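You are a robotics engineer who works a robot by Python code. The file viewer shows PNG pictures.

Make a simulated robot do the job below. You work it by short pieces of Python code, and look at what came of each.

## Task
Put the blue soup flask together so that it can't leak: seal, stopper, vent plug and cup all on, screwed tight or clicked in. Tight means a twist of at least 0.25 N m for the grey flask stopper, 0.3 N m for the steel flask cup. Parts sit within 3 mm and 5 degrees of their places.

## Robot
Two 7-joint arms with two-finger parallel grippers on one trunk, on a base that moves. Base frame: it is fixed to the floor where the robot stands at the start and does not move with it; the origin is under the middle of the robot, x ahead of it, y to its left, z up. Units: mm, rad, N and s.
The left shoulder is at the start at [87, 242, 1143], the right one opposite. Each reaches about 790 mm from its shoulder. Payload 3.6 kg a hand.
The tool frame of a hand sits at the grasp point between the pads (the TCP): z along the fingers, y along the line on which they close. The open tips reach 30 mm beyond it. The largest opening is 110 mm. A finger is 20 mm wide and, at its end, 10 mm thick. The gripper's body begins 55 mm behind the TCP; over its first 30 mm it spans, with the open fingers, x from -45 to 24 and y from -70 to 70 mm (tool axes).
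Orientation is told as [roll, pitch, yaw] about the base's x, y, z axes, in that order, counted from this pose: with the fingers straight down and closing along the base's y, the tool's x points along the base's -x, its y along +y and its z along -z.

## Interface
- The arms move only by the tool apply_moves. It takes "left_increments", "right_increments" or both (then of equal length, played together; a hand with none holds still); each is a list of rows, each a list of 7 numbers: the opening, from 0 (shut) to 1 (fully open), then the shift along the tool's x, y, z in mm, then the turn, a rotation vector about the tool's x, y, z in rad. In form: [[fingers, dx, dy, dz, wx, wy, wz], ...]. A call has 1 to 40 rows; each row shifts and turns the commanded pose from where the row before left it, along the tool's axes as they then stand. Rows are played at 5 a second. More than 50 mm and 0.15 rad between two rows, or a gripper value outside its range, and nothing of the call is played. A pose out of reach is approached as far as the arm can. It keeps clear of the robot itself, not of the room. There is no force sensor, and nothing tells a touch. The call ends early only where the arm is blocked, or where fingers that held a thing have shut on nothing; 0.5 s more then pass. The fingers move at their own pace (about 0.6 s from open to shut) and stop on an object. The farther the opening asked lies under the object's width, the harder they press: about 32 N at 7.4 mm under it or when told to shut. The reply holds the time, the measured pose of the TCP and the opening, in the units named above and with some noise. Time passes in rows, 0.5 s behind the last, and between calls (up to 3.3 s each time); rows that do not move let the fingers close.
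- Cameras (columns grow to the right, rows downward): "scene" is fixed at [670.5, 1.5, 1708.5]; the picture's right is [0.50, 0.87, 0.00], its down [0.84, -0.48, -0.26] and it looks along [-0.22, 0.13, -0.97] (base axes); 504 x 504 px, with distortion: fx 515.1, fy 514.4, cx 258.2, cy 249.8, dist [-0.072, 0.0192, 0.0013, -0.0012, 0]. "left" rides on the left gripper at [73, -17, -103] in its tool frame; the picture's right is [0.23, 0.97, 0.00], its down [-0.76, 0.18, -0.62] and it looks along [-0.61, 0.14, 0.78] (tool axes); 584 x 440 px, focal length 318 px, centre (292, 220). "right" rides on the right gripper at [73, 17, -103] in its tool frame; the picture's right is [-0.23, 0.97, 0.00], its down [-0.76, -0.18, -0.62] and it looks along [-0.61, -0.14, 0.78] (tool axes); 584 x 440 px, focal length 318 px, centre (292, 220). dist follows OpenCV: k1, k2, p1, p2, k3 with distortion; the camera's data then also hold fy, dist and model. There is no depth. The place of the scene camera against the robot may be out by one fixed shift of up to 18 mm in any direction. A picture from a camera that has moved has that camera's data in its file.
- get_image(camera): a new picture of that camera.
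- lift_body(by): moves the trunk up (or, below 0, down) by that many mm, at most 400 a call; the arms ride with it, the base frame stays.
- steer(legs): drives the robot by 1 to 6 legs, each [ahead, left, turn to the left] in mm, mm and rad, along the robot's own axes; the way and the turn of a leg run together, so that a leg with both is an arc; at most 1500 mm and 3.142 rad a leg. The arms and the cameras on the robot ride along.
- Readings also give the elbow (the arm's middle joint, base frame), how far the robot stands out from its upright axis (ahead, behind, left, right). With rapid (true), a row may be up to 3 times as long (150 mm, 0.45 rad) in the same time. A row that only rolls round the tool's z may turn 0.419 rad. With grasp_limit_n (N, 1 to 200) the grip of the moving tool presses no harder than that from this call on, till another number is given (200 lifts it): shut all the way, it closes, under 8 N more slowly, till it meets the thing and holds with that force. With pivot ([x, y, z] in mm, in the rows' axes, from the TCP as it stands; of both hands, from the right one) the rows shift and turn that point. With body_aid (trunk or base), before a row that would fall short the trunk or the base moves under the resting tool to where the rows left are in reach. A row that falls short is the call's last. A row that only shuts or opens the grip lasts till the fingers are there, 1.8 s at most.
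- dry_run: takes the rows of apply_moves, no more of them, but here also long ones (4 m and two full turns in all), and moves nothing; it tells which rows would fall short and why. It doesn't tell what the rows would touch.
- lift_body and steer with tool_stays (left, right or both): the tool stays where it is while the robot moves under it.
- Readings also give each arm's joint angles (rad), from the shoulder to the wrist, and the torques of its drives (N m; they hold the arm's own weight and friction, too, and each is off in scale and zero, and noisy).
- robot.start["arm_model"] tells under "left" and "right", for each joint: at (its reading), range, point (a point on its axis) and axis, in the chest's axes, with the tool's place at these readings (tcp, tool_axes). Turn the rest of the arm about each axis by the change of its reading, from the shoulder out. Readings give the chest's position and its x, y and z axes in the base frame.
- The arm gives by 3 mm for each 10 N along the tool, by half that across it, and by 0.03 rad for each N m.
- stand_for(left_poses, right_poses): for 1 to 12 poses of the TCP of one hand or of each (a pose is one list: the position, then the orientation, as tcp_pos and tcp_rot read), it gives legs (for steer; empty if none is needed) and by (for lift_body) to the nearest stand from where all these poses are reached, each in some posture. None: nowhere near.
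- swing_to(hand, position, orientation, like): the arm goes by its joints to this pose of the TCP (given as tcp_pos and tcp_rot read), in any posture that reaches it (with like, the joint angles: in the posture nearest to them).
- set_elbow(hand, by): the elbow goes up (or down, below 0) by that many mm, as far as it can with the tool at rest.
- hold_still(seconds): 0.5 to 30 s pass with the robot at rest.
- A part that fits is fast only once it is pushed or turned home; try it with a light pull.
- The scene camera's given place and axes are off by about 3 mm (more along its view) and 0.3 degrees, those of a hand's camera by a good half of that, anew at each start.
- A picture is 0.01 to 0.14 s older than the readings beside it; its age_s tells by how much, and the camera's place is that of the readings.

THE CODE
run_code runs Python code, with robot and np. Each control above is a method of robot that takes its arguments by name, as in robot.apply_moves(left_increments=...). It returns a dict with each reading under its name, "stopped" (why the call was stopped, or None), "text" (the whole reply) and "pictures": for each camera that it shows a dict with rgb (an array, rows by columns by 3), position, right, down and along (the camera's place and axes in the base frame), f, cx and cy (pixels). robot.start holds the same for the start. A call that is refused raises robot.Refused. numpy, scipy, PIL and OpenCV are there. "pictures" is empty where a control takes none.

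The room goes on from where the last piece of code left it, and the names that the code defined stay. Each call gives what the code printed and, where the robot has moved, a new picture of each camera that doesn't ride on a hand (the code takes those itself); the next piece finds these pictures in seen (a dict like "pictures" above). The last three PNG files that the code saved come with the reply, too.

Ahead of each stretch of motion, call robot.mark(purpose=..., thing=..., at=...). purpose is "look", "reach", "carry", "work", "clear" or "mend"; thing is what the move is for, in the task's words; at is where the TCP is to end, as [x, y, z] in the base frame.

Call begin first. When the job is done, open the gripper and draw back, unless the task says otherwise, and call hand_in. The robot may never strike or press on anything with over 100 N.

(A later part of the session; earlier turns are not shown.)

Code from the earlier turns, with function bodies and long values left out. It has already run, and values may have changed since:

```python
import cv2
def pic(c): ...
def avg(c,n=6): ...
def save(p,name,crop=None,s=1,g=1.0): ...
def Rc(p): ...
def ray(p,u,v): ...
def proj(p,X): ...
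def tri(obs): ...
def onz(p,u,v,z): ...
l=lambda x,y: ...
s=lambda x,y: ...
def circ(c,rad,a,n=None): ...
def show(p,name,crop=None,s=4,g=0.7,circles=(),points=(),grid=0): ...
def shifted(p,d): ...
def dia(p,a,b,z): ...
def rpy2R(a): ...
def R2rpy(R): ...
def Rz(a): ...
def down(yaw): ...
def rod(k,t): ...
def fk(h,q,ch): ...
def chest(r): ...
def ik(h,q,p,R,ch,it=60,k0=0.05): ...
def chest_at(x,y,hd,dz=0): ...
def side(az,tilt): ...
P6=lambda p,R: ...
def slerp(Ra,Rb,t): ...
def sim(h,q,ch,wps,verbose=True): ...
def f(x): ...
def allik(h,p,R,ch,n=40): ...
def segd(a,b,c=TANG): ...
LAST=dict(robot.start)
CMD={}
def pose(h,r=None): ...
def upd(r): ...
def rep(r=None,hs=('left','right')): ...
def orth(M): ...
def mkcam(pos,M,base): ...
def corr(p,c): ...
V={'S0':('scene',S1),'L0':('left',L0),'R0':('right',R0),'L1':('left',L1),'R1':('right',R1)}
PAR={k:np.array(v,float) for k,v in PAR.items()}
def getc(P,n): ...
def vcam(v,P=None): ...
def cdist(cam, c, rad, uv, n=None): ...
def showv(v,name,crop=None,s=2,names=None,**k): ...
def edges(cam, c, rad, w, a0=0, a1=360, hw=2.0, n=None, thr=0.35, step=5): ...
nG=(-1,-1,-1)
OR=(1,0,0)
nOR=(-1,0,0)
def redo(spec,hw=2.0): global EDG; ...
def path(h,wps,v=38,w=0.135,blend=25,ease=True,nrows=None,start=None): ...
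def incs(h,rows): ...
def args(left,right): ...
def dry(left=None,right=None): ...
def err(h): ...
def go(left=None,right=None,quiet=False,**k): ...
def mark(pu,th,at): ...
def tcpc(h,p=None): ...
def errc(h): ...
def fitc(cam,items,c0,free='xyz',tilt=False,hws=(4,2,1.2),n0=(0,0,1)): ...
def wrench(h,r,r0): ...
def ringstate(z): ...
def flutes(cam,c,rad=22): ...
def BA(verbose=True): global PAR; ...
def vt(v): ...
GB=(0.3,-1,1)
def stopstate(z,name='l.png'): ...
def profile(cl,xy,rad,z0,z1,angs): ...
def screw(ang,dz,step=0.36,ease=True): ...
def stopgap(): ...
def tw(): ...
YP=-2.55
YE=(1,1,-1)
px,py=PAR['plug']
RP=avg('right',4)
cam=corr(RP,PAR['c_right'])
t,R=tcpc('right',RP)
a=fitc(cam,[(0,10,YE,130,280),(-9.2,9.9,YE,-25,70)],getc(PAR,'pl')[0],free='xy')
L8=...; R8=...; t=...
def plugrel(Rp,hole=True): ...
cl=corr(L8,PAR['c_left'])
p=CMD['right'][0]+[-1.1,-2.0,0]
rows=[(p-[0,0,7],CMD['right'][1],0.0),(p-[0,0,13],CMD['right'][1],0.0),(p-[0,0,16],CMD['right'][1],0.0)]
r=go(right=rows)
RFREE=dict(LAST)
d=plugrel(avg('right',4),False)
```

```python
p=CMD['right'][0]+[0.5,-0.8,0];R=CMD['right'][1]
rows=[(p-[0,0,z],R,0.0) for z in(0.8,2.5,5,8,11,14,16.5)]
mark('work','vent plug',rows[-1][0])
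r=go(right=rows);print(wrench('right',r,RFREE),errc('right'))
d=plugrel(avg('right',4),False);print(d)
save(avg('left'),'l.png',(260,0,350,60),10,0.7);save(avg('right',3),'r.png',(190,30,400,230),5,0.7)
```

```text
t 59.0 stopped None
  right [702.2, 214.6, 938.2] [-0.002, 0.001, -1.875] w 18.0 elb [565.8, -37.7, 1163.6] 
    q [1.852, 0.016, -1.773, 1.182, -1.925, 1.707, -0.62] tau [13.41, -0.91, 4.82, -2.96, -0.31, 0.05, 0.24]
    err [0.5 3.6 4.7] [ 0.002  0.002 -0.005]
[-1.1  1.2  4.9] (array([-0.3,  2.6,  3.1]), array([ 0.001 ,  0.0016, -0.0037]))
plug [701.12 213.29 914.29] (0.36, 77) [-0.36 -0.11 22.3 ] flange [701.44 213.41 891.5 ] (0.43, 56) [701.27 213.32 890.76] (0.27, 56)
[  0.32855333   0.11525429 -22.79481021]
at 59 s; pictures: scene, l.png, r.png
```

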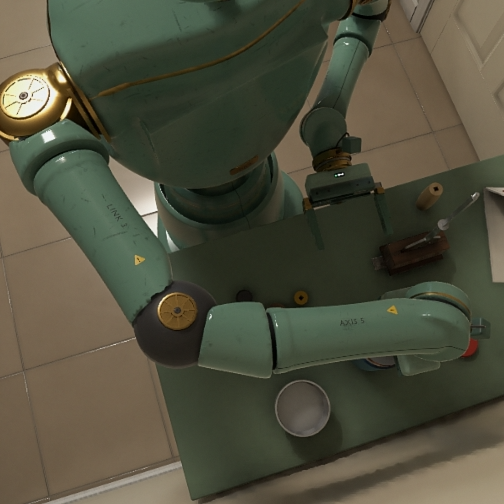

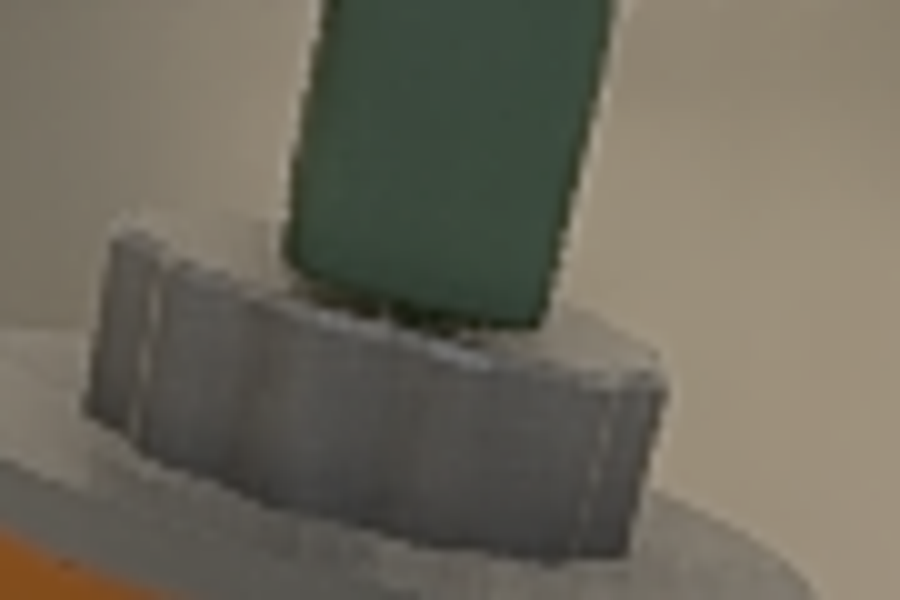

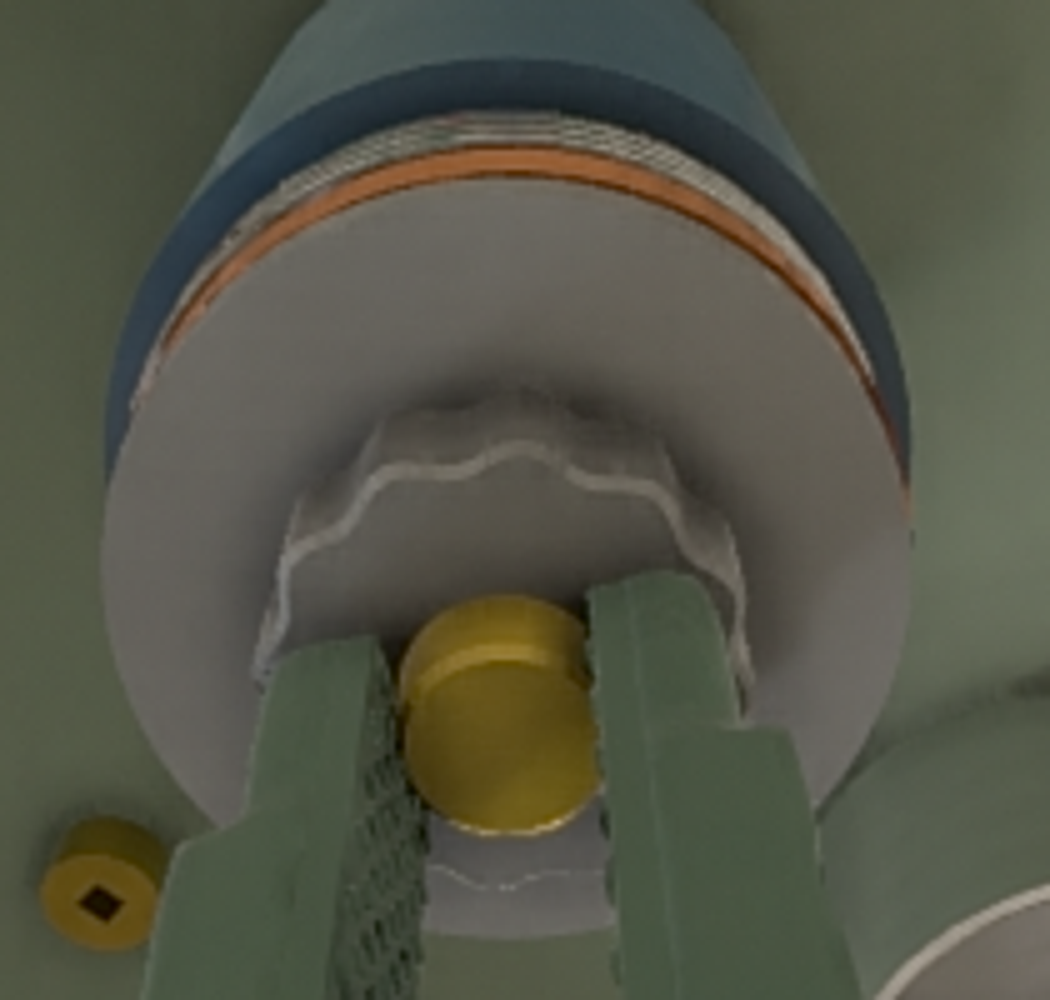

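```python
p=CMD['right'][0].copy();R=CMD['right'][1]
RQ0=avg('right',4)
r=go(right=[(p-[0,0,z],R,0.0) for z in(2,4,5.8)]);print(wrench('right',r,RFREE),errc('right'))
RQ1=avg('right',4);d=plugrel(RQ1,False);print(d)
LQ1=avg('left');save(LQ1,'l.png',(260,0,350,60),10,0.7);save(np.hstack([RQ0['rgb'][30:230,200:390],RQ1['rgb'][30:230,200:390]]),'r.png',None,4,0.7)
```

```text
t 60.0 stopped None
  right [701.7, 213.8, 937.1] [0.001, 0.005, -1.873] w 18.0 elb [566.6, -37.5, 1161.8] 
    q [1.848, 0.019, -1.773, 1.185, -1.927, 1.698, -0.614] tau [8.47, -0.69, 1.83, -1.77, -0.06, 0.18, 0.2]
    err [0.  2.8 9.4] [ 0.004 -0.002 -0.003]
[ 0.1  1.2 15.5] (array([-0.4,  3.3,  9.3]), array([ 0.0049, -0.0016, -0.0032]))
plug [700.92 213.86 914.72] (0.35, 80) [-0.6  -0.17 22.3 ] flange [701.02 214.13 891.5 ] (0.31, 56) [701.06 214.18 891.72] (0.3, 56)
[  0.10848939   0.27357627 -23.21974589]
at 60 s; pictures: scene, l.png, r.png
```

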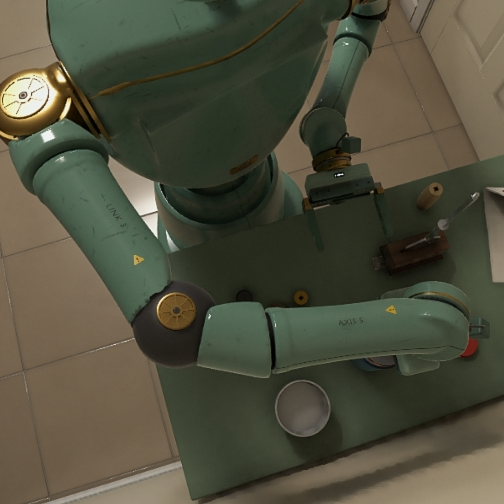

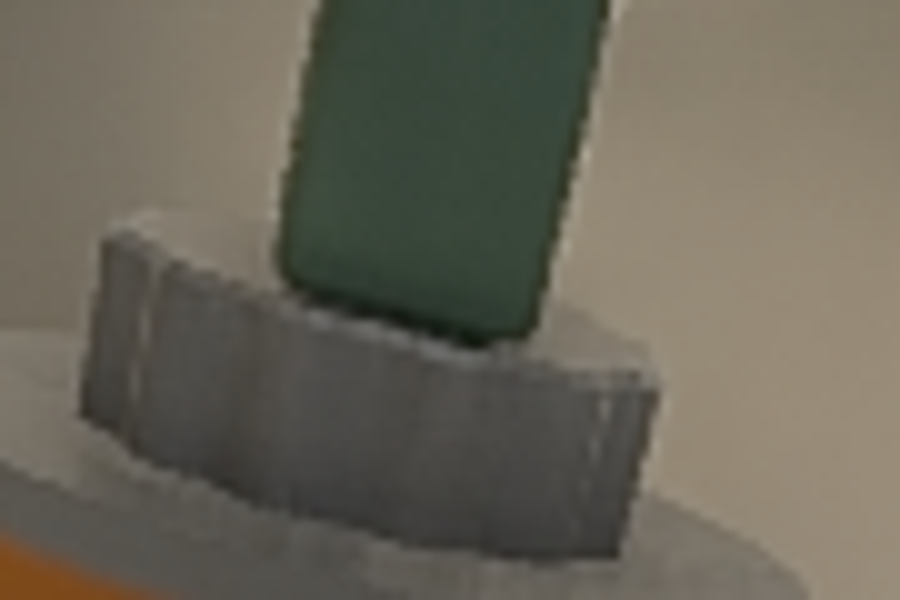

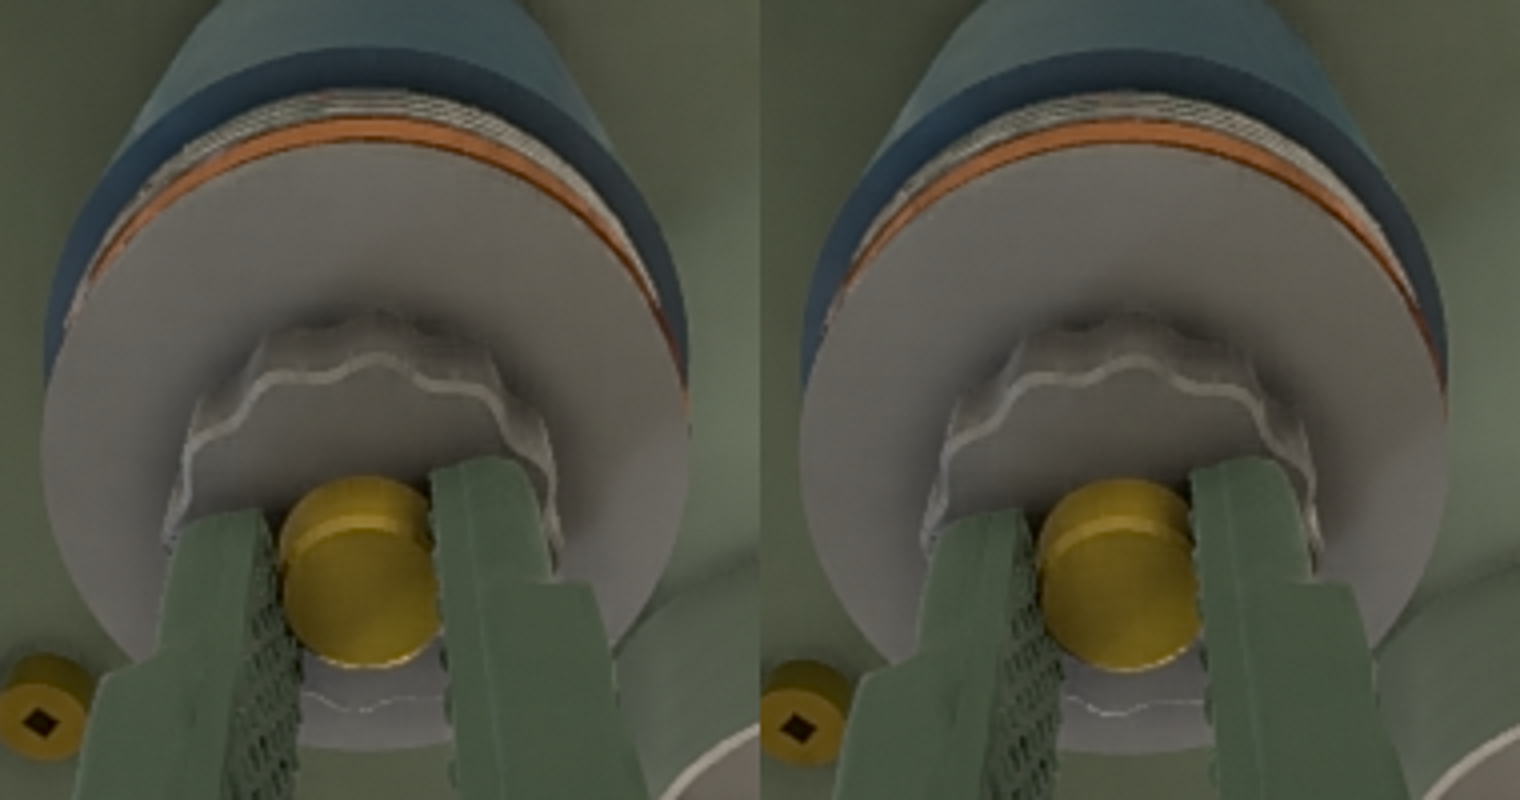

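```python
p=CMD['right'][0].copy();R=CMD['right'][1]
r=go(right=[(p+[0,0,z],R,0.0) for z in(4,8,10.8)]);print(wrench('right',r,RFREE),errc('right'))
RQ2=avg('right',4);d=plugrel(RQ2,False);print(d)
LQ2=avg('left');save(np.hstack([LQ1['rgb'][:215,215:350],LQ2['rgb'][:215,215:350]]),'l.png',None,5,0.7);save(np.hstack([RQ1['rgb'][30:230,200:390],RQ2['rgb'][30:230,200:390]]),'r.png',None,4,0.7)
def shift(a,b,box):
    x0,y0,x1,y1=box;A=a['rgb'][y0:y1,x0:x1].mean(2).astype(np.float32);B=b['rgb'][y0:y1,x0:x1].mean(2).astype(np.float32)
    return cv2.findTransformECC(A,B,np.eye(2,3,dtype=np.float32),cv2.MOTION_TRANSLATION,(3,100,1e-6),None,3)[1][:,2].round(2)
print('flask',shift(LQ1,LQ2,(230,45,345,110)),'cup',shift(LQ1,LQ2,(350,108,440,170)),'red',shift(LQ1,LQ2,(85,108,125,145)))
```

```text
t 61.1 stopped None
  right [700.3, 213.8, 938.9] [-0.002, 0.0, -1.874] w 18.6 elb [563.8, -38.2, 1166.7] 
    q [1.855, 0.019, -1.775, 1.192, -1.923, 1.707, -0.613] tau [17.64, -1.07, 7.42, -3.43, 0.01, 0.04, 0.14]
    err [-1.4  2.8  0.4] [ 0.001  0.002 -0.004]
[-0.1  0.1 -4.2] (array([-1.1,  1.3,  0.2]), array([-0.0008,  0.0014, -0.0029]))
plug [700.15 211.64 916.41] (0.35, 81) [-0.68 -0.15 22.3 ] flange [702.08 214.43 891.5 ] (0.46, 12) [702.4  215.24 896.03] (0.53, 20)
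[  1.93235084   2.78958067 -24.90854726]
flask [ 2.08 -1.38] cup [0.41 0.17] red [-0.32  0.24]
at 61 s; pictures: scene, l.png, r.png
```

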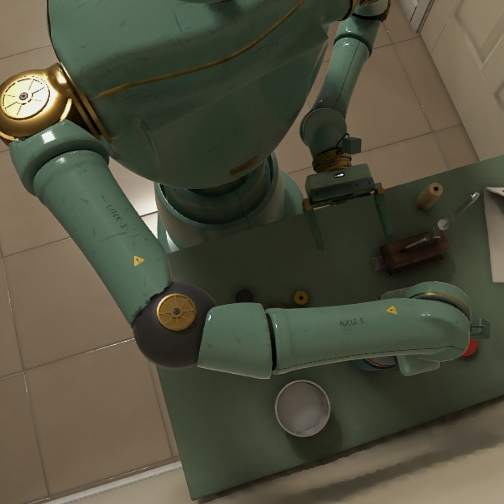

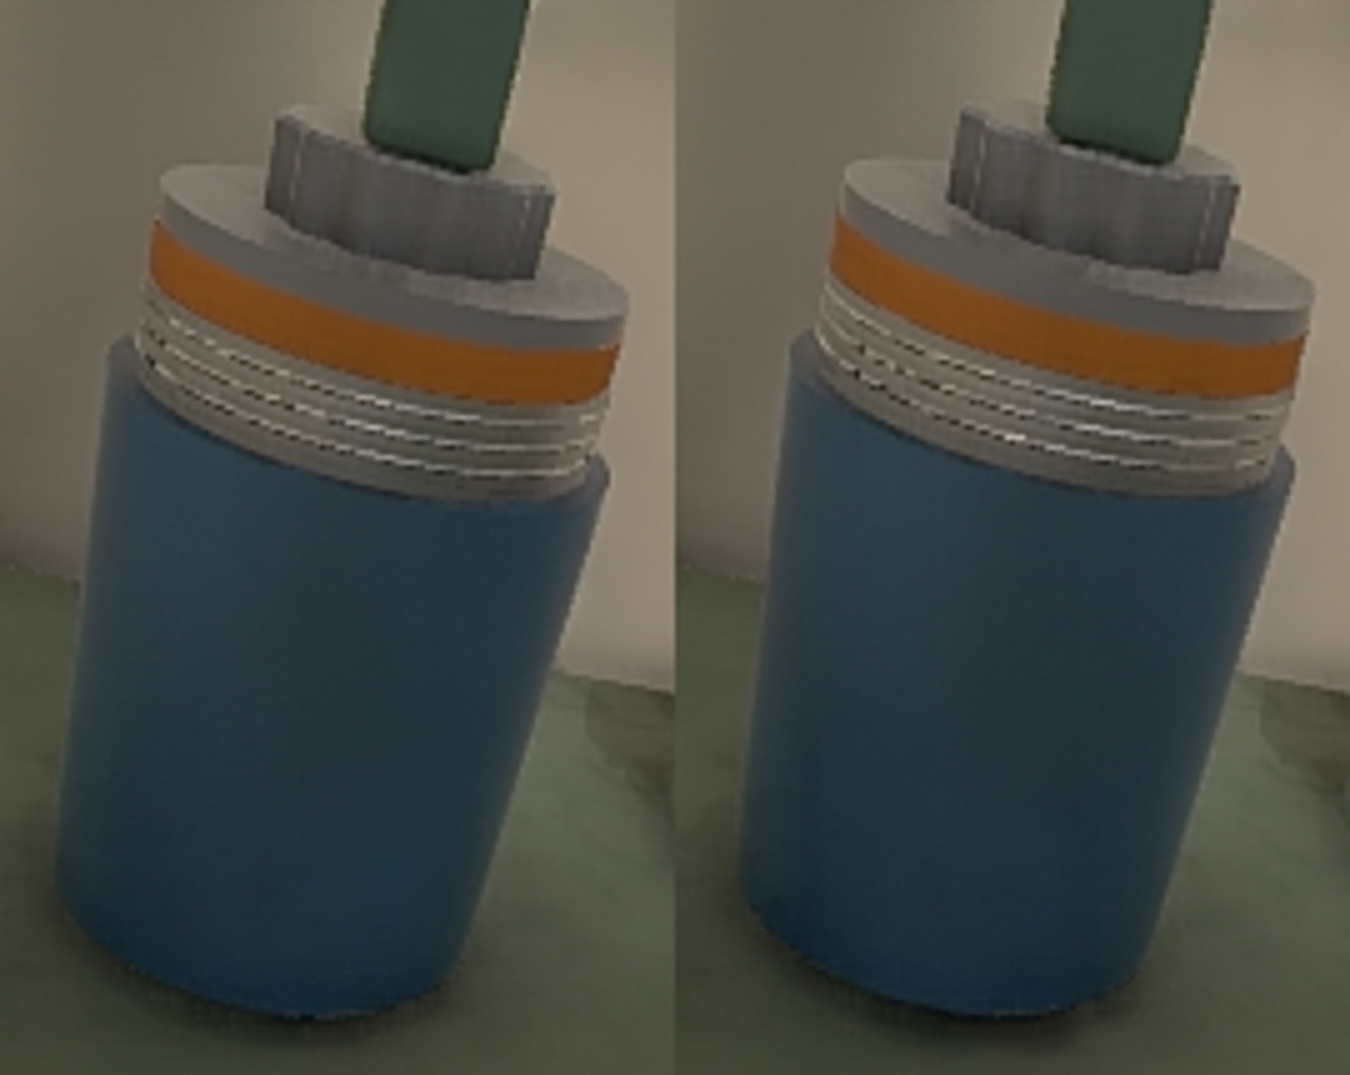

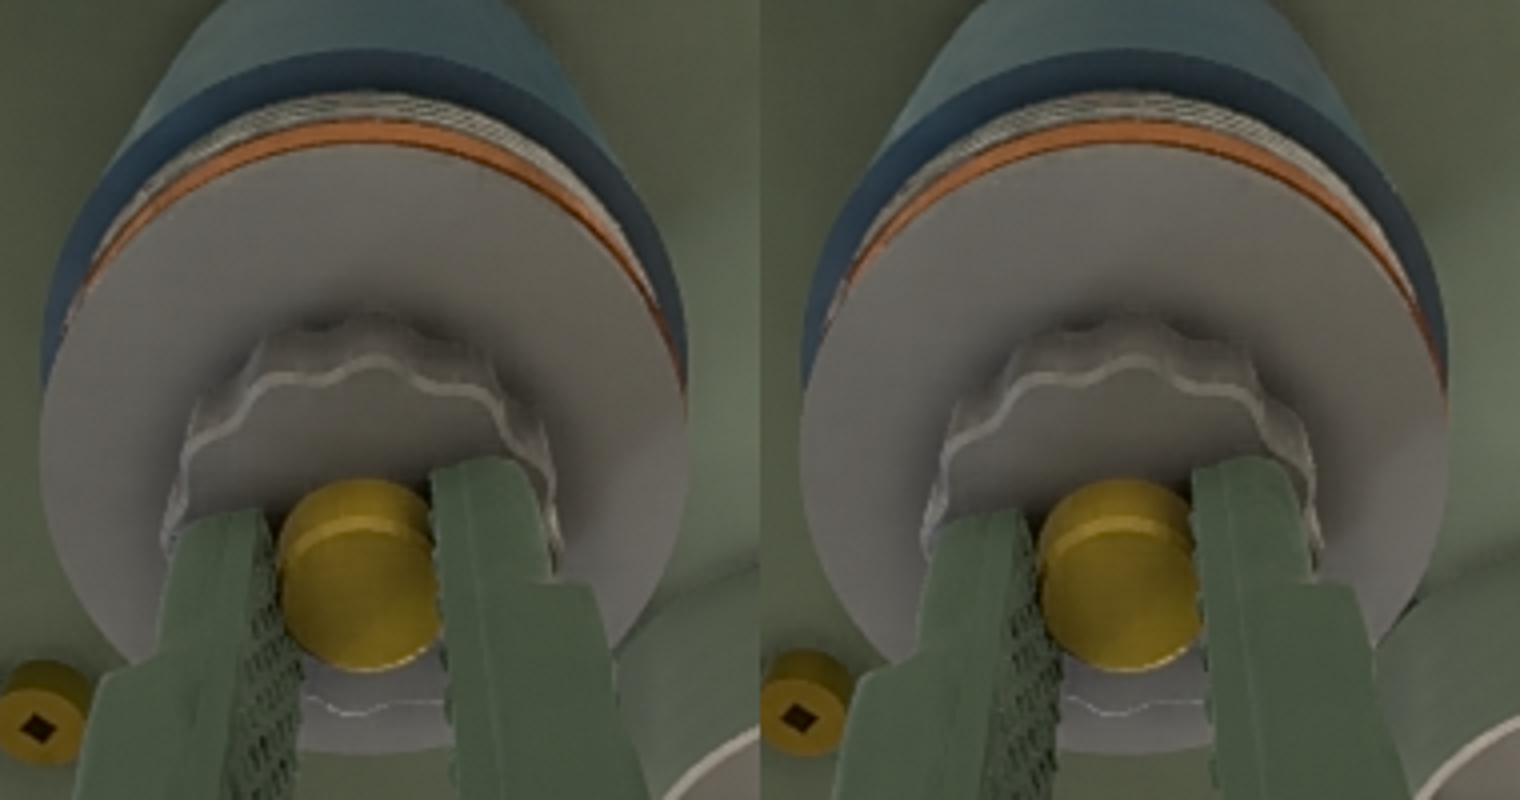

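```python
from scipy.spatial import cKDTree
def box(x0,x1,y0,y1,z0,z1,d=6):
    g=np.stack(np.meshgrid(*[np.linspace(a,b,int(abs(b-a)/d)+2) for a,b in((x0,x1),(y0,y1),(z0,z1))],indexing='ij'),-1)
    m=np.ones(g.shape[:3],bool);m[1:-1,1:-1,1:-1]=False;return g[m]
def cyl(x,y,r_,z0,z1,d=6):
    a=np.linspace(0,2*np.pi,int(2*np.pi*r_/d)+4)
    return np.vstack([circ((x,y,z),r_,a) for z in np.linspace(z0,z1,int(abs(z1-z0)/d)+2)]+[circ((x,y,z),r_*k,a[::2]) for z in(z0,z1) for k in(.2,.5,.75)])
BODY=np.vstack([box(-26,26,-76,76,-120,-55),box(-46,-24,-26,26,-115,-55),box(40,95,-36,36,-130,-88),cyl(0,0,46,-235,-120)])
def hand(p,R,g):
    w=g*55;F=[box(-10,10,s_*w,s_*(w+11),0,30) for s_ in(1,-1)]+[box(-12,12,s_*w,s_*(w+20),-60,0) for s_ in(1,-1)]
    return np.vstack(F+[BODY])@R.T+p
OBS={'flask':np.vstack([cyl(701,212.5,46,760,892),cyl(701,212.5,24,892,915)]),'small':np.vstack([cyl(569,93,21,760,774),cyl(564.5,149,13,760,774),cyl(512,58,16,760,781),box(660,695,305,362,760,795)]),
 'vise':np.vstack([box(560,630,318,440,760,810),box(585,602,335,425,810,840),box(585,602,360,398,840,868),cyl(594,378,12,860,1075)]),'handle':cyl(524,453,15,760,846)}
TR={k:cKDTree(v) for k,v in OBS.items()}
def check(ll,rr,cupL=None,cupR=None,gl=None,gr=None,extra=None):
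    ll=ll or [tuple(CMD['left'])];rr=rr or [tuple(CMD['right'])];n=max(len(ll),len(rr));T=dict(TR)
    if extra is not None: T['x']=cKDTree(extra)
    for i in range(n):
        a=ll[min(i,len(ll)-1)];b=rr[min(i,len(rr)-1)];A=hand(a[0],a[1],gl or a[2]);B=hand(b[0],b[1],gr or b[2])
        if cupL is not None: A=np.vstack([A,cupL@a[1].T+a[0]])
        if cupR is not None: B=np.vstack([B,cupR@b[1].T+b[0]])
        print(i,a[0].round(),b[0].round(),'LR %.0f'%cKDTree(A).query(B)[0].min(),'L',{k:round(t.query(A)[0].min()) for k,t in T.items()},'tab',round(A[:,2].min()-760.5),'R',{k:round(T[k].query(B)[0].min()) for k in('flask','vise')})
p=CMD['right'][0].copy();R=CMD['right'][1]
mark('clear','vent plug',p+[0,0,50])
r=go(right=[(p-[0,0,2],R,0.0),(p-[0,0,3.6],R,0.0),(p-[0,0,3.6],R,0.35)]);print(errc('right'))
CMD['right'][0]=CMD['right'][0]+[-0.5,2.2,2.2]
CMD['left'][0]=CMD['left'][0]+[-0.3,-0.8,2.2]
CX,CY=PAR['cup'];AZ=-0.2;AL=0.35;RLg=side(AZ,AL);GC=np.array([CX,CY,802.]);PG=GC-8*RLg[:,2]
hd=np.array([np.cos(AZ),np.sin(AZ),0])
ll=path('left',[((560,150,865),side(-0.28,0.2),None),((605,80,850),side(-0.22,0.32),None),(PG-72*hd+[0,0,28],RLg,None)],v=36)
p=CMD['right'][0]
rr=path('right',[(p+[0,0,30],None,0.45),((695,195,1010),None,1.0)],v=22)
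check(ll,rr,extra=cyl(CX,CY,46,760,820));dry(ll,rr)
```

```text
t 62.1 stopped None
  right [700.4, 213.4, 937.2] [0.0, 0.0, -1.874] w 38.3 elb [564.7, -38.0, 1165.3] 
    q [1.852, 0.016, -1.775, 1.183, -1.925, 1.703, -0.616] tau [15.08, -1.31, 6.04, -2.57, -0.04, 0.06, 0.22]
    err [-1.3  2.4  2.3] [-0.    -0.    -0.004]
(array([-0.2,  2.5,  1.6]), array([ 0.001 ,  0.0001, -0.0021]))
0 [521. 254. 869.] [701. 213. 948.] LR 131 L {'flask': 113, 'small': 91, 'vise': 36, 'handle': 101, 'x': 199} tab 65 R {'flask': 3, 'vise': 107}
1 [533. 222. 868.] [700. 211. 967.] LR 115 L {'flask': 88, 'small': 82, 'vise': 52, 'handle': 127, 'x': 173} tab 66 R {'flask': 22, 'vise': 108}
2 [545. 190. 867.] [699. 205. 985.] LR 104 L {'flask': 66, 'small': 79, 'vise': 70, 'handle': 155, 'x': 149} tab 68 R {'flask': 42, 'vise': 110}
3 [557. 159. 865.] [ 696.  198. 1003.] LR 108 L {'flask': 50, 'small': 75, 'vise': 88, 'handle': 182, 'x': 128} tab 69 R {'flask': 64, 'vise': 113}
4 [573. 130. 861.] [ 695.  195. 1010.] LR 108 L {'flask': 39, 'small': 67, 'vise': 109, 'handle': 209, 'x': 105} tab 68 R {'flask': 72, 'vise': 115}
5 [591. 102. 855.] [ 695.  195. 1010.] LR 102 L {'flask': 38, 'small': 49, 'vise': 132, 'handle': 236, 'x': 84} tab 65 R {'flask': 72, 'vise': 115}
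6 [612.  80. 847.] [ 695.  195. 1010.] LR 100 L {'flask': 41, 'small': 43, 'vise': 151, 'handle': 259, 'x': 63} tab 61 R {'flask': 72, 'vise': 115}
7 [641.  68. 837.] [ 695.  195. 1010.] LR 99 L {'flask': 37, 'small': 38, 'vise': 158, 'handle': 271, 'x': 38} tab 52 R {'flask': 72, 'vise': 115}
8 [653.  64. 833.] [ 695.  195. 1010.] LR 101 L {'flask': 35, 'small': 34, 'vise': 161, 'handle': 276, 'x': 29} tab 48 R {'flask': 72, 'vise': 115}
dry 9 5 every row is in reach
at 62 s; pictures: scene
```

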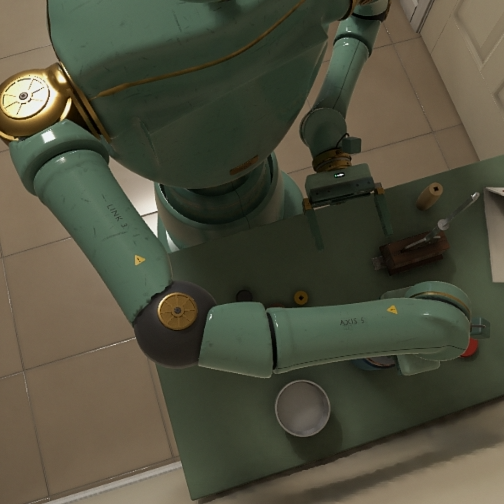

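```python
HC=np.array([630,55,950.]);AZH=-0.3
def sm(t): t=np.clip(t,0,1);return t*t*(3-2*t)
def flip(n=27):
    out=[];sp=np.ones(n);sp[:3]=[0,0.15,0.6];sp[-1]=.5;th=np.cumsum(sp)/sp.sum()
    for i in range(n):
        t=(i+1)/n;R=side(AZ+(AZH-AZ)*th[i],AL-2*AL*th[i])@Rz(-np.pi*th[i])
        c=GC+(HC-GC)*[sm(t*1.2),sm(t*1.2),1-(1-t)**2.2];out.append((c-8*R[:,2],R,0.65))
    return out
fl=flip()
dry(ll+path('left',[(PG,None,None)],start=ll[-1],nrows=3)+fl)
mark('reach','steel flask cup',PG)
r=go(ll,rr);print(errc('left'))
V['L9']=('left',avg('left'));showv('L9','l.png',names=['cup_o','cup_b']);R9=avg('right');save(R9,'r.png',(130,0,400,200),5,0.7)
```

```text
dry 39 0 every row is in reach
t 65.3 stopped None
  left [655.0, 65.9, 833.0] [0.008, 1.221, 2.95] w 109.9 elb [382.1, 373.2, 866.1] 
    q [0.63, -0.056, -1.237, 1.583, -0.286, -1.401, -1.555] tau [9.24, -4.52, 1.47, 5.56, -0.64, -0.02, -0.02]
  right [696.6, 195.3, 1011.5] [0.0, 0.002, -1.874] w 110.0 elb [556.5, -58.5, 1212.9] 
    q [1.998, 0.084, -1.74, 1.257, -1.868, 1.82, -0.67] tau [15.16, 0.0, 6.57, -3.33, -0.02, 0.05, 0.21]
    err [2.1 1.9 0.3] [-0.003  0.     0.001]
    err [1.6 0.3 1.5] [ 0.002 -0.001 -0.004]
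(array([2.5, 2. , 0.1]), array([-0.0011,  0.0008,  0.0008]))
at 65 s; pictures: scene, l.png, r.png
```

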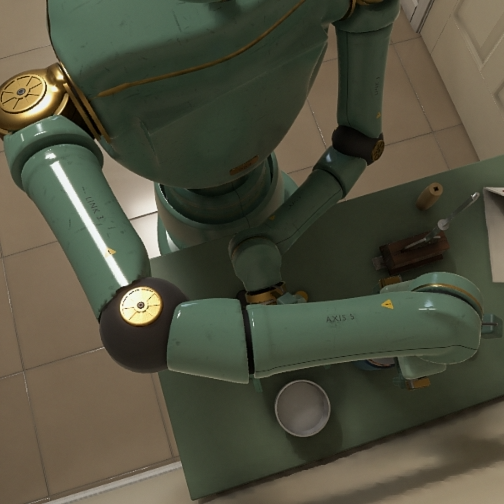

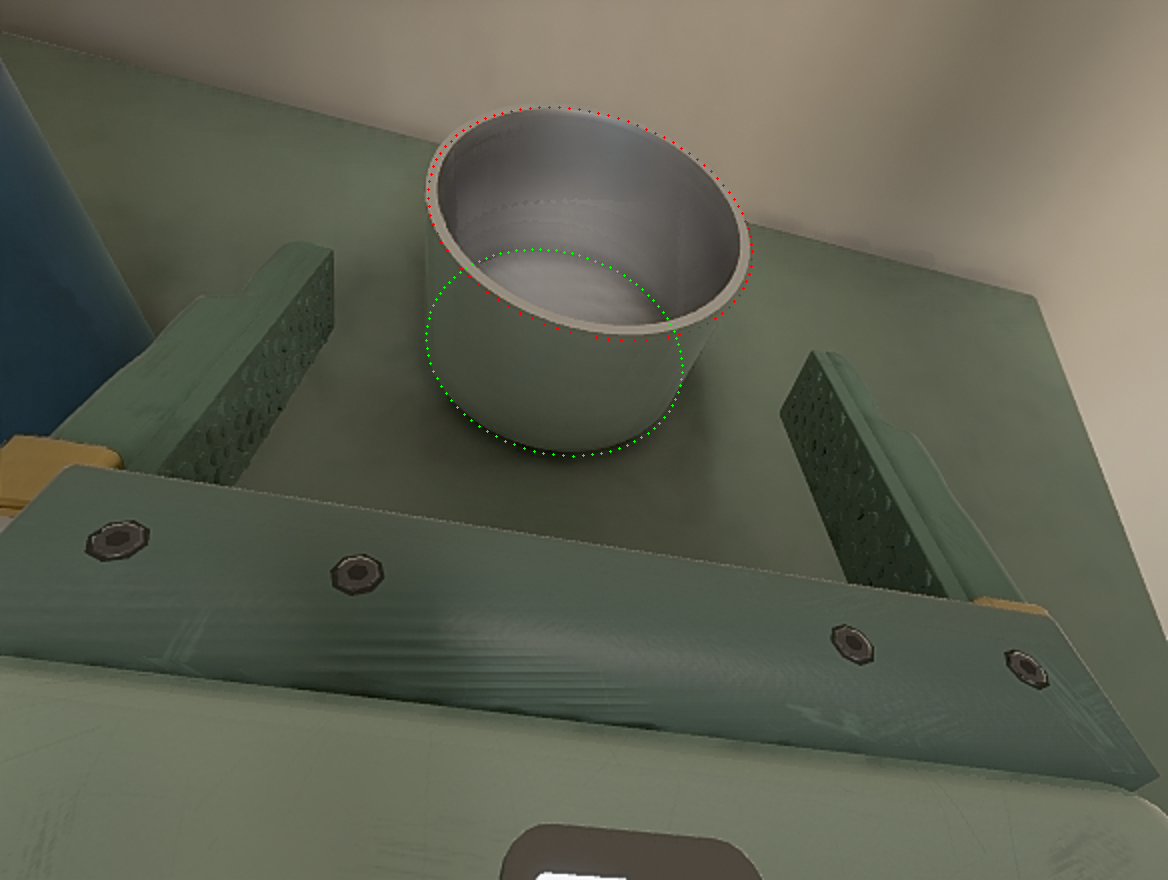

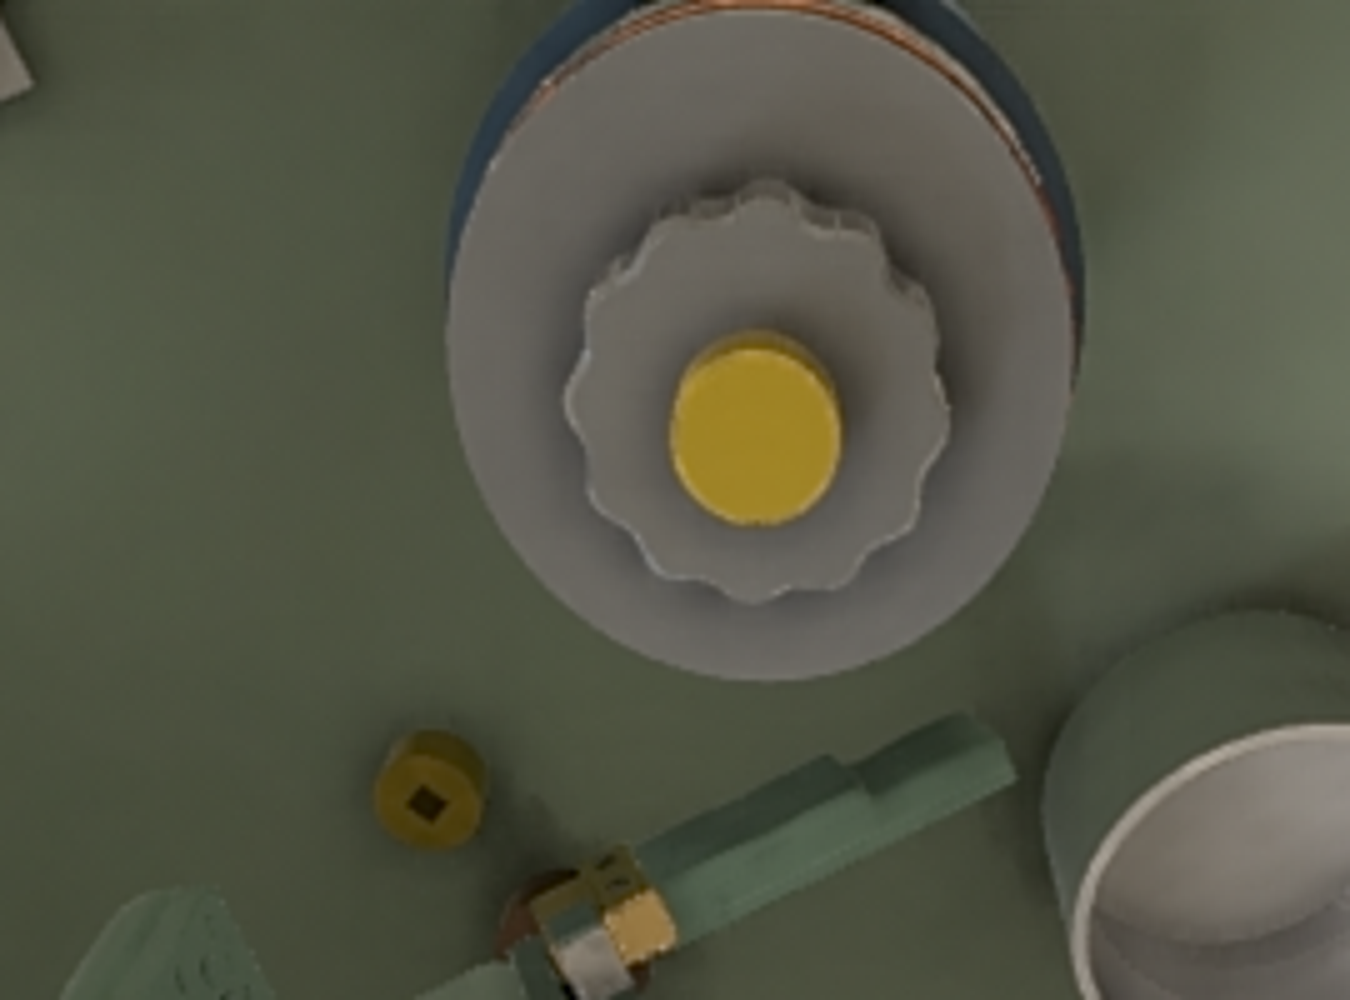

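```python
cam=vcam('L9');a=fitc(cam,[(0,46.2,OR,70,290),(0,43.1,nOR,0,360)],getc(PAR,'cup_o')[0]);t,R=tcpc('left',V['L9'][1]);print(a,t)
CMD['left'][0]=t-(a[0]-getc(PAR,'cup_o')[0]);del V['L9']
cr=corr(R9,PAR['c_right']);F3=fitc(cr,[(0,40.7,GB,170,340),(23,10,(.5,.5,-1),160,350)],getc(PAR,'flange2')[0],hws=(6,3,1.3));print('flask',F3,onz(cr,130+427/5,803/5,773.1))
ll=path('left',[(PG,None,0.97)],v=28);ll+=[(ll[-1][0],ll[-1][1],0.65)]
r=go(left=ll,grasp_limit_n=30);print(errc('left'))
LC0=avg('left');cam=corr(LC0,PAR['c_left']);t,R=tcpc('left',LC0)
a=fitc(cam,[(0,46.2,OR,-120,120),(0,43.1,nOR,-120,120)],getc(PAR,'cup_o')[0]);print(a,R.T@(a[0]-t))
save(LC0,'l.png',None,2,0.7)
CUPL=(cyl(CX,CY,46.2,760.6,819.6)-PG)@RLg
fl=flip()
rr=path('right',[((660,120,1060),None,None),((*HC[:2],1050),None,None)],v=24)
rr=[tuple(CMD['right'])]*(len(fl)+1-len(rr))+rr
check(fl,rr,cupL=CUPL,gl=0.84);dry(fl,rr)
```

```text
(array([732.00769297,  48.98557516, 820.43637563]), array([0., 0., 1.]), 0.18, 165) [655.39244329  66.00217299 832.863015  ]
flask (array([699.80917923, 213.38917671, 890.94042173]), array([0., 0., 1.]), 0.16, 121) [564.44082559 150.27878216 773.1       ]
t 67.0 stopped None
  left [721.9, 51.3, 805.2] [0.002, 1.223, 2.942] w 90.3 elb [418.6, 345.2, 896.9] 
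    q [0.777, -0.148, -1.234, 1.225, -0.321, -1.182, -1.484] tau [10.43, -4.72, 1.79, 5.11, -0.48, -0.06, 0.08]
    err [-1.6  1.6  0.5] [-0.001 -0.002 -0.001]
(array([-2.1,  0.1,  1.4]), array([-0.0002, -0.0017,  0.0015]))
(array([730.53947764,  47.78908598, 820.24717001]), array([0., 0., 1.]), 0.27, 111) [16.49732778  0.20451095  3.99852634]
0 [723.  50. 817.] [ 695.  195. 1010.] LR 103 L {'flask': 33, 'small': 41, 'vise': 171, 'handle': 303} tab 12 R {'flask': 72, 'vise': 115}
1 [721.  50. 828.] [ 695.  195. 1010.] LR 99 L {'flask': 33, 'small': 51, 'vise': 173, 'handle': 304} tab 22 R {'flask': 72, 'vise': 115}
2 [719.  50. 838.] [ 695.  195. 1010.] LR 90 L {'flask': 31, 'small': 56, 'vise': 175, 'handle': 304} tab 30 R {'flask': 72, 'vise': 115}
3 [715.  50. 848.] [ 695.  195. 1010.] LR 77 L {'flask': 30, 'small': 59, 'vise': 178, 'handle': 304} tab 35 R {'flask': 72, 'vise': 115}
4 [711.  51. 858.] [ 695.  195. 1010.] LR 67 L {'flask': 31, 'small': 62, 'vise': 180, 'handle': 301} tab 41 R {'flask': 72, 'vise': 115}
5 [706.  51. 867.] [ 695.  195. 1010.] LR 60 L {'flask': 33, 'small': 67, 'vise': 180, 'handle': 297} tab 46 R {'flask': 72, 'vise': 115}
6 [700.  52. 875.] [ 695.  195. 1010.] LR 55 L {'flask': 38, 'small': 63, 'vise': 178, 'handle': 295} tab 53 R {'flask': 72, 'vise': 115}
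7 [694.  52. 883.] [ 695.  195. 1010.] LR 54 L {'flask': 44, 'small': 59, 'vise': 178, 'handle': 295} tab 59 R {'flask': 72, 'vise': 115}
8 [688.  52. 891.] [ 695.  195. 1010.] LR 56 L {'flask': 52, 'small': 57, 'vise': 180, 'handle': 289} tab 64 R {'flask': 72, 'vise': 115}
9 [681.  53. 898.] [ 695.  195. 1010.] LR 58 L {'flask': 58, 'small': 57, 'vise': 183, 'handle': 279} tab 66 R {'flask': 72, 'vise': 115}
10 [674.  53. 904.] [ 695.  195. 1010.] LR 58 L {'flask': 58, 'small': 58, 'vise': 175, 'handle': 272} tab 69 R {'flask': 72, 'vise': 115}
11 [668.  54. 910.] [ 695.  195. 1010.] LR 57 L {'flask': 60, 'small': 62, 'vise': 170, 'handle': 266} tab 73 R {'flask': 72, 'vise': 115}
12 [661.  54. 915.] [ 695.  195. 1010.] LR 55 L {'flask': 64, 'small': 62, 'vise': 163, 'handle': 263} tab 78 R {'flask': 72, 'vise': 115}
13 [655.  55. 920.] [ 695.  195. 1010.] LR 56 L {'flask': 70, 'small': 64, 'vise': 160, 'handle': 263} tab 83 R {'flask': 72, 'vise': 115}
14 [648.  55. 925.] [ 695.  195. 1010.] LR 60 L {'flask': 77, 'small': 67, 'vise': 158, 'handle': 265} tab 84 R {'flask': 72, 'vise': 115}
15 [643.  56. 929.] [ 695.  195. 1010.] LR 68 L {'flask': 82, 'small': 67, 'vise': 160, 'handle': 267} tab 83 R {'flask': 72, 'vise': 115}
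16 [637.  56. 933.] [ 695.  195. 1010.] LR 77 L {'flask': 86, 'small': 64, 'vise': 163, 'handle': 263} tab 83 R {'flask': 72, 'vise': 115}
17 [633.  56. 936.] [ 695.  195. 1010.] LR 87 L {'flask': 87, 'small': 63, 'vise': 165, 'handle': 259} tab 84 R {'flask': 72, 'vise': 115}
18 [629.  57. 939.] [ 695.  195. 1010.] LR 81 L {'flask': 87, 'small': 65, 'vise': 161, 'handle': 258} tab 78 R {'flask': 72, 'vise': 115}
19 [626.  57. 941.] [ 691.  186. 1016.] LR 69 L {'flask': 88, 'small': 62, 'vise': 158, 'handle': 260} tab 71 R {'flask': 78, 'vise': 120}
20 [624.  57. 943.] [ 683.  170. 1027.] LR 58 L {'flask': 90, 'small': 55, 'vise': 157, 'handle': 264} tab 64 R {'flask': 90, 'vise': 130}
21 [623.  57. 945.] [ 675.  153. 1038.] LR 53 L {'flask': 91, 'small': 50, 'vise': 159, 'handle': 271} tab 59 R {'flask': 105, 'vise': 142}
22 [623.  57. 946.] [ 668.  137. 1049.] LR 45 L {'flask': 93, 'small': 42, 'vise': 165, 'handle': 280} tab 55 R {'flask': 121, 'vise': 156}
23 [623.  57. 947.] [ 660.  119. 1056.] LR 50 L {'flask': 87, 'small': 35, 'vise': 172, 'handle': 279} tab 53 R {'flask': 135, 'vise': 171}
24 [623.  57. 947.] [ 651.  101. 1057.] LR 38 L {'flask': 80, 'small': 32, 'vise': 178, 'handle': 278} tab 52 R {'flask': 147, 'vise': 185}
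25 [623.  57. 947.] [ 642.   82. 1054.] LR 33 L {'flask': 76, 'small': 32, 'vise': 175, 'handle': 279} tab 52 R {'flask': 157, 'vise': 199}
26 [623.  57. 947.] [ 633.   63. 1051.] LR 31 L {'flask': 74, 'small': 33, 'vise': 174, 'handle': 281} tab 53 R {'flask': 170, 'vise': 215}
27 [623.  57. 947.] [ 630.   55. 1050.] LR 30 L {'flask': 74, 'small': 33, 'vise': 174, 'handle': 281} tab 53 R {'flask': 175, 'vise': 221}
dry 27 28 every row is in reach
at 67 s; pictures: scene, l.png
```

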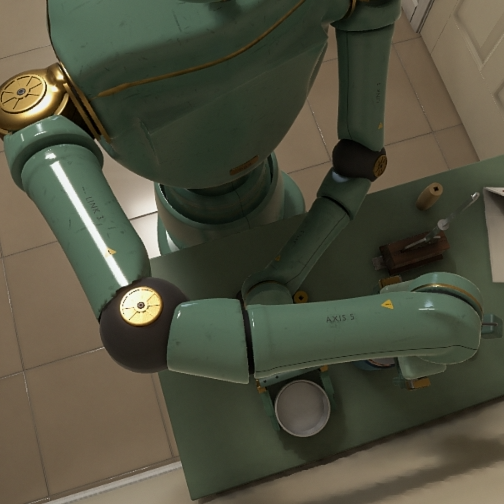

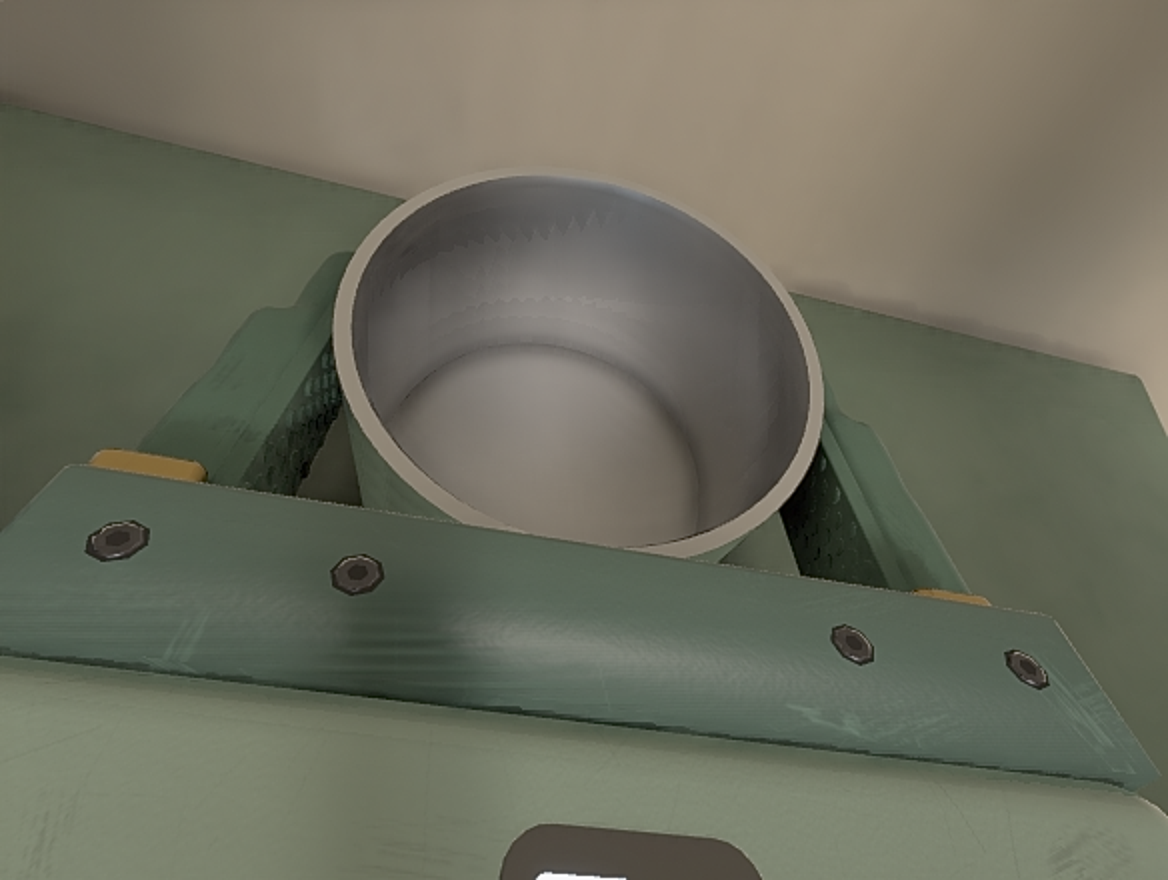

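```python
mark('carry','steel flask cup',fl[-1][0])
r=go(fl,rr);print(errc('left'),errc('right'))
LC1=avg('left');RC1=avg('right');t,R=tcpc('left',LC1)
m=t+R@[16.5,0.2,4.0];nn=R@[-np.cos(AL),0,np.sin(AL)];print('mouth',m,'axis',nn)
show(corr(LC1,PAR['c_left']),'l.png',s=2,circles=[(m,46.2,nn)]);show(corr(RC1,PAR['c_right']),'r.png',s=2,circles=[(m,46.2,nn),(m+59*nn,46.2,nn)])
```

```text
t 73.0 stopped None
  left [622.8, 56.5, 949.5] [3.136, -1.22, 2.849] w 90.7 elb [307.6, 358.8, 840.3] 
    q [0.367, -0.099, -1.065, 1.642, -1.487, -0.859, 1.813] tau [6.31, -5.73, 0.46, 6.42, -0.5, -0.18, 0.01]
  right [629.4, 54.0, 1049.9] [-0.001, 0.003, -1.871] w 110.0 elb [512.4, -209.7, 1234.3] 
    q [2.11, 0.592, -1.698, 1.854, -1.878, 1.892, -0.607] tau [12.61, -2.49, 6.61, -4.08, 0.03, 0.17, 0.14]
    err [-0.  -0.7  2.2] [ 0.002 -0.001  0.002]
    err [-0.6 -1.  -0.1] [ 0.003  0.    -0.001]
(array([-1. , -0.4,  1.7]), array([ 0.0046, -0.0002, -0.    ])) (array([-1.7, -1.3, -1. ]), array([ 0.0026, -0.0012, -0.0024]))
mouth [630.91102426  54.30291089 934.76992241] axis [-0.00020007 -0.00455532  0.9999896 ]
at 73 s; pictures: scene, l.png, r.png
```

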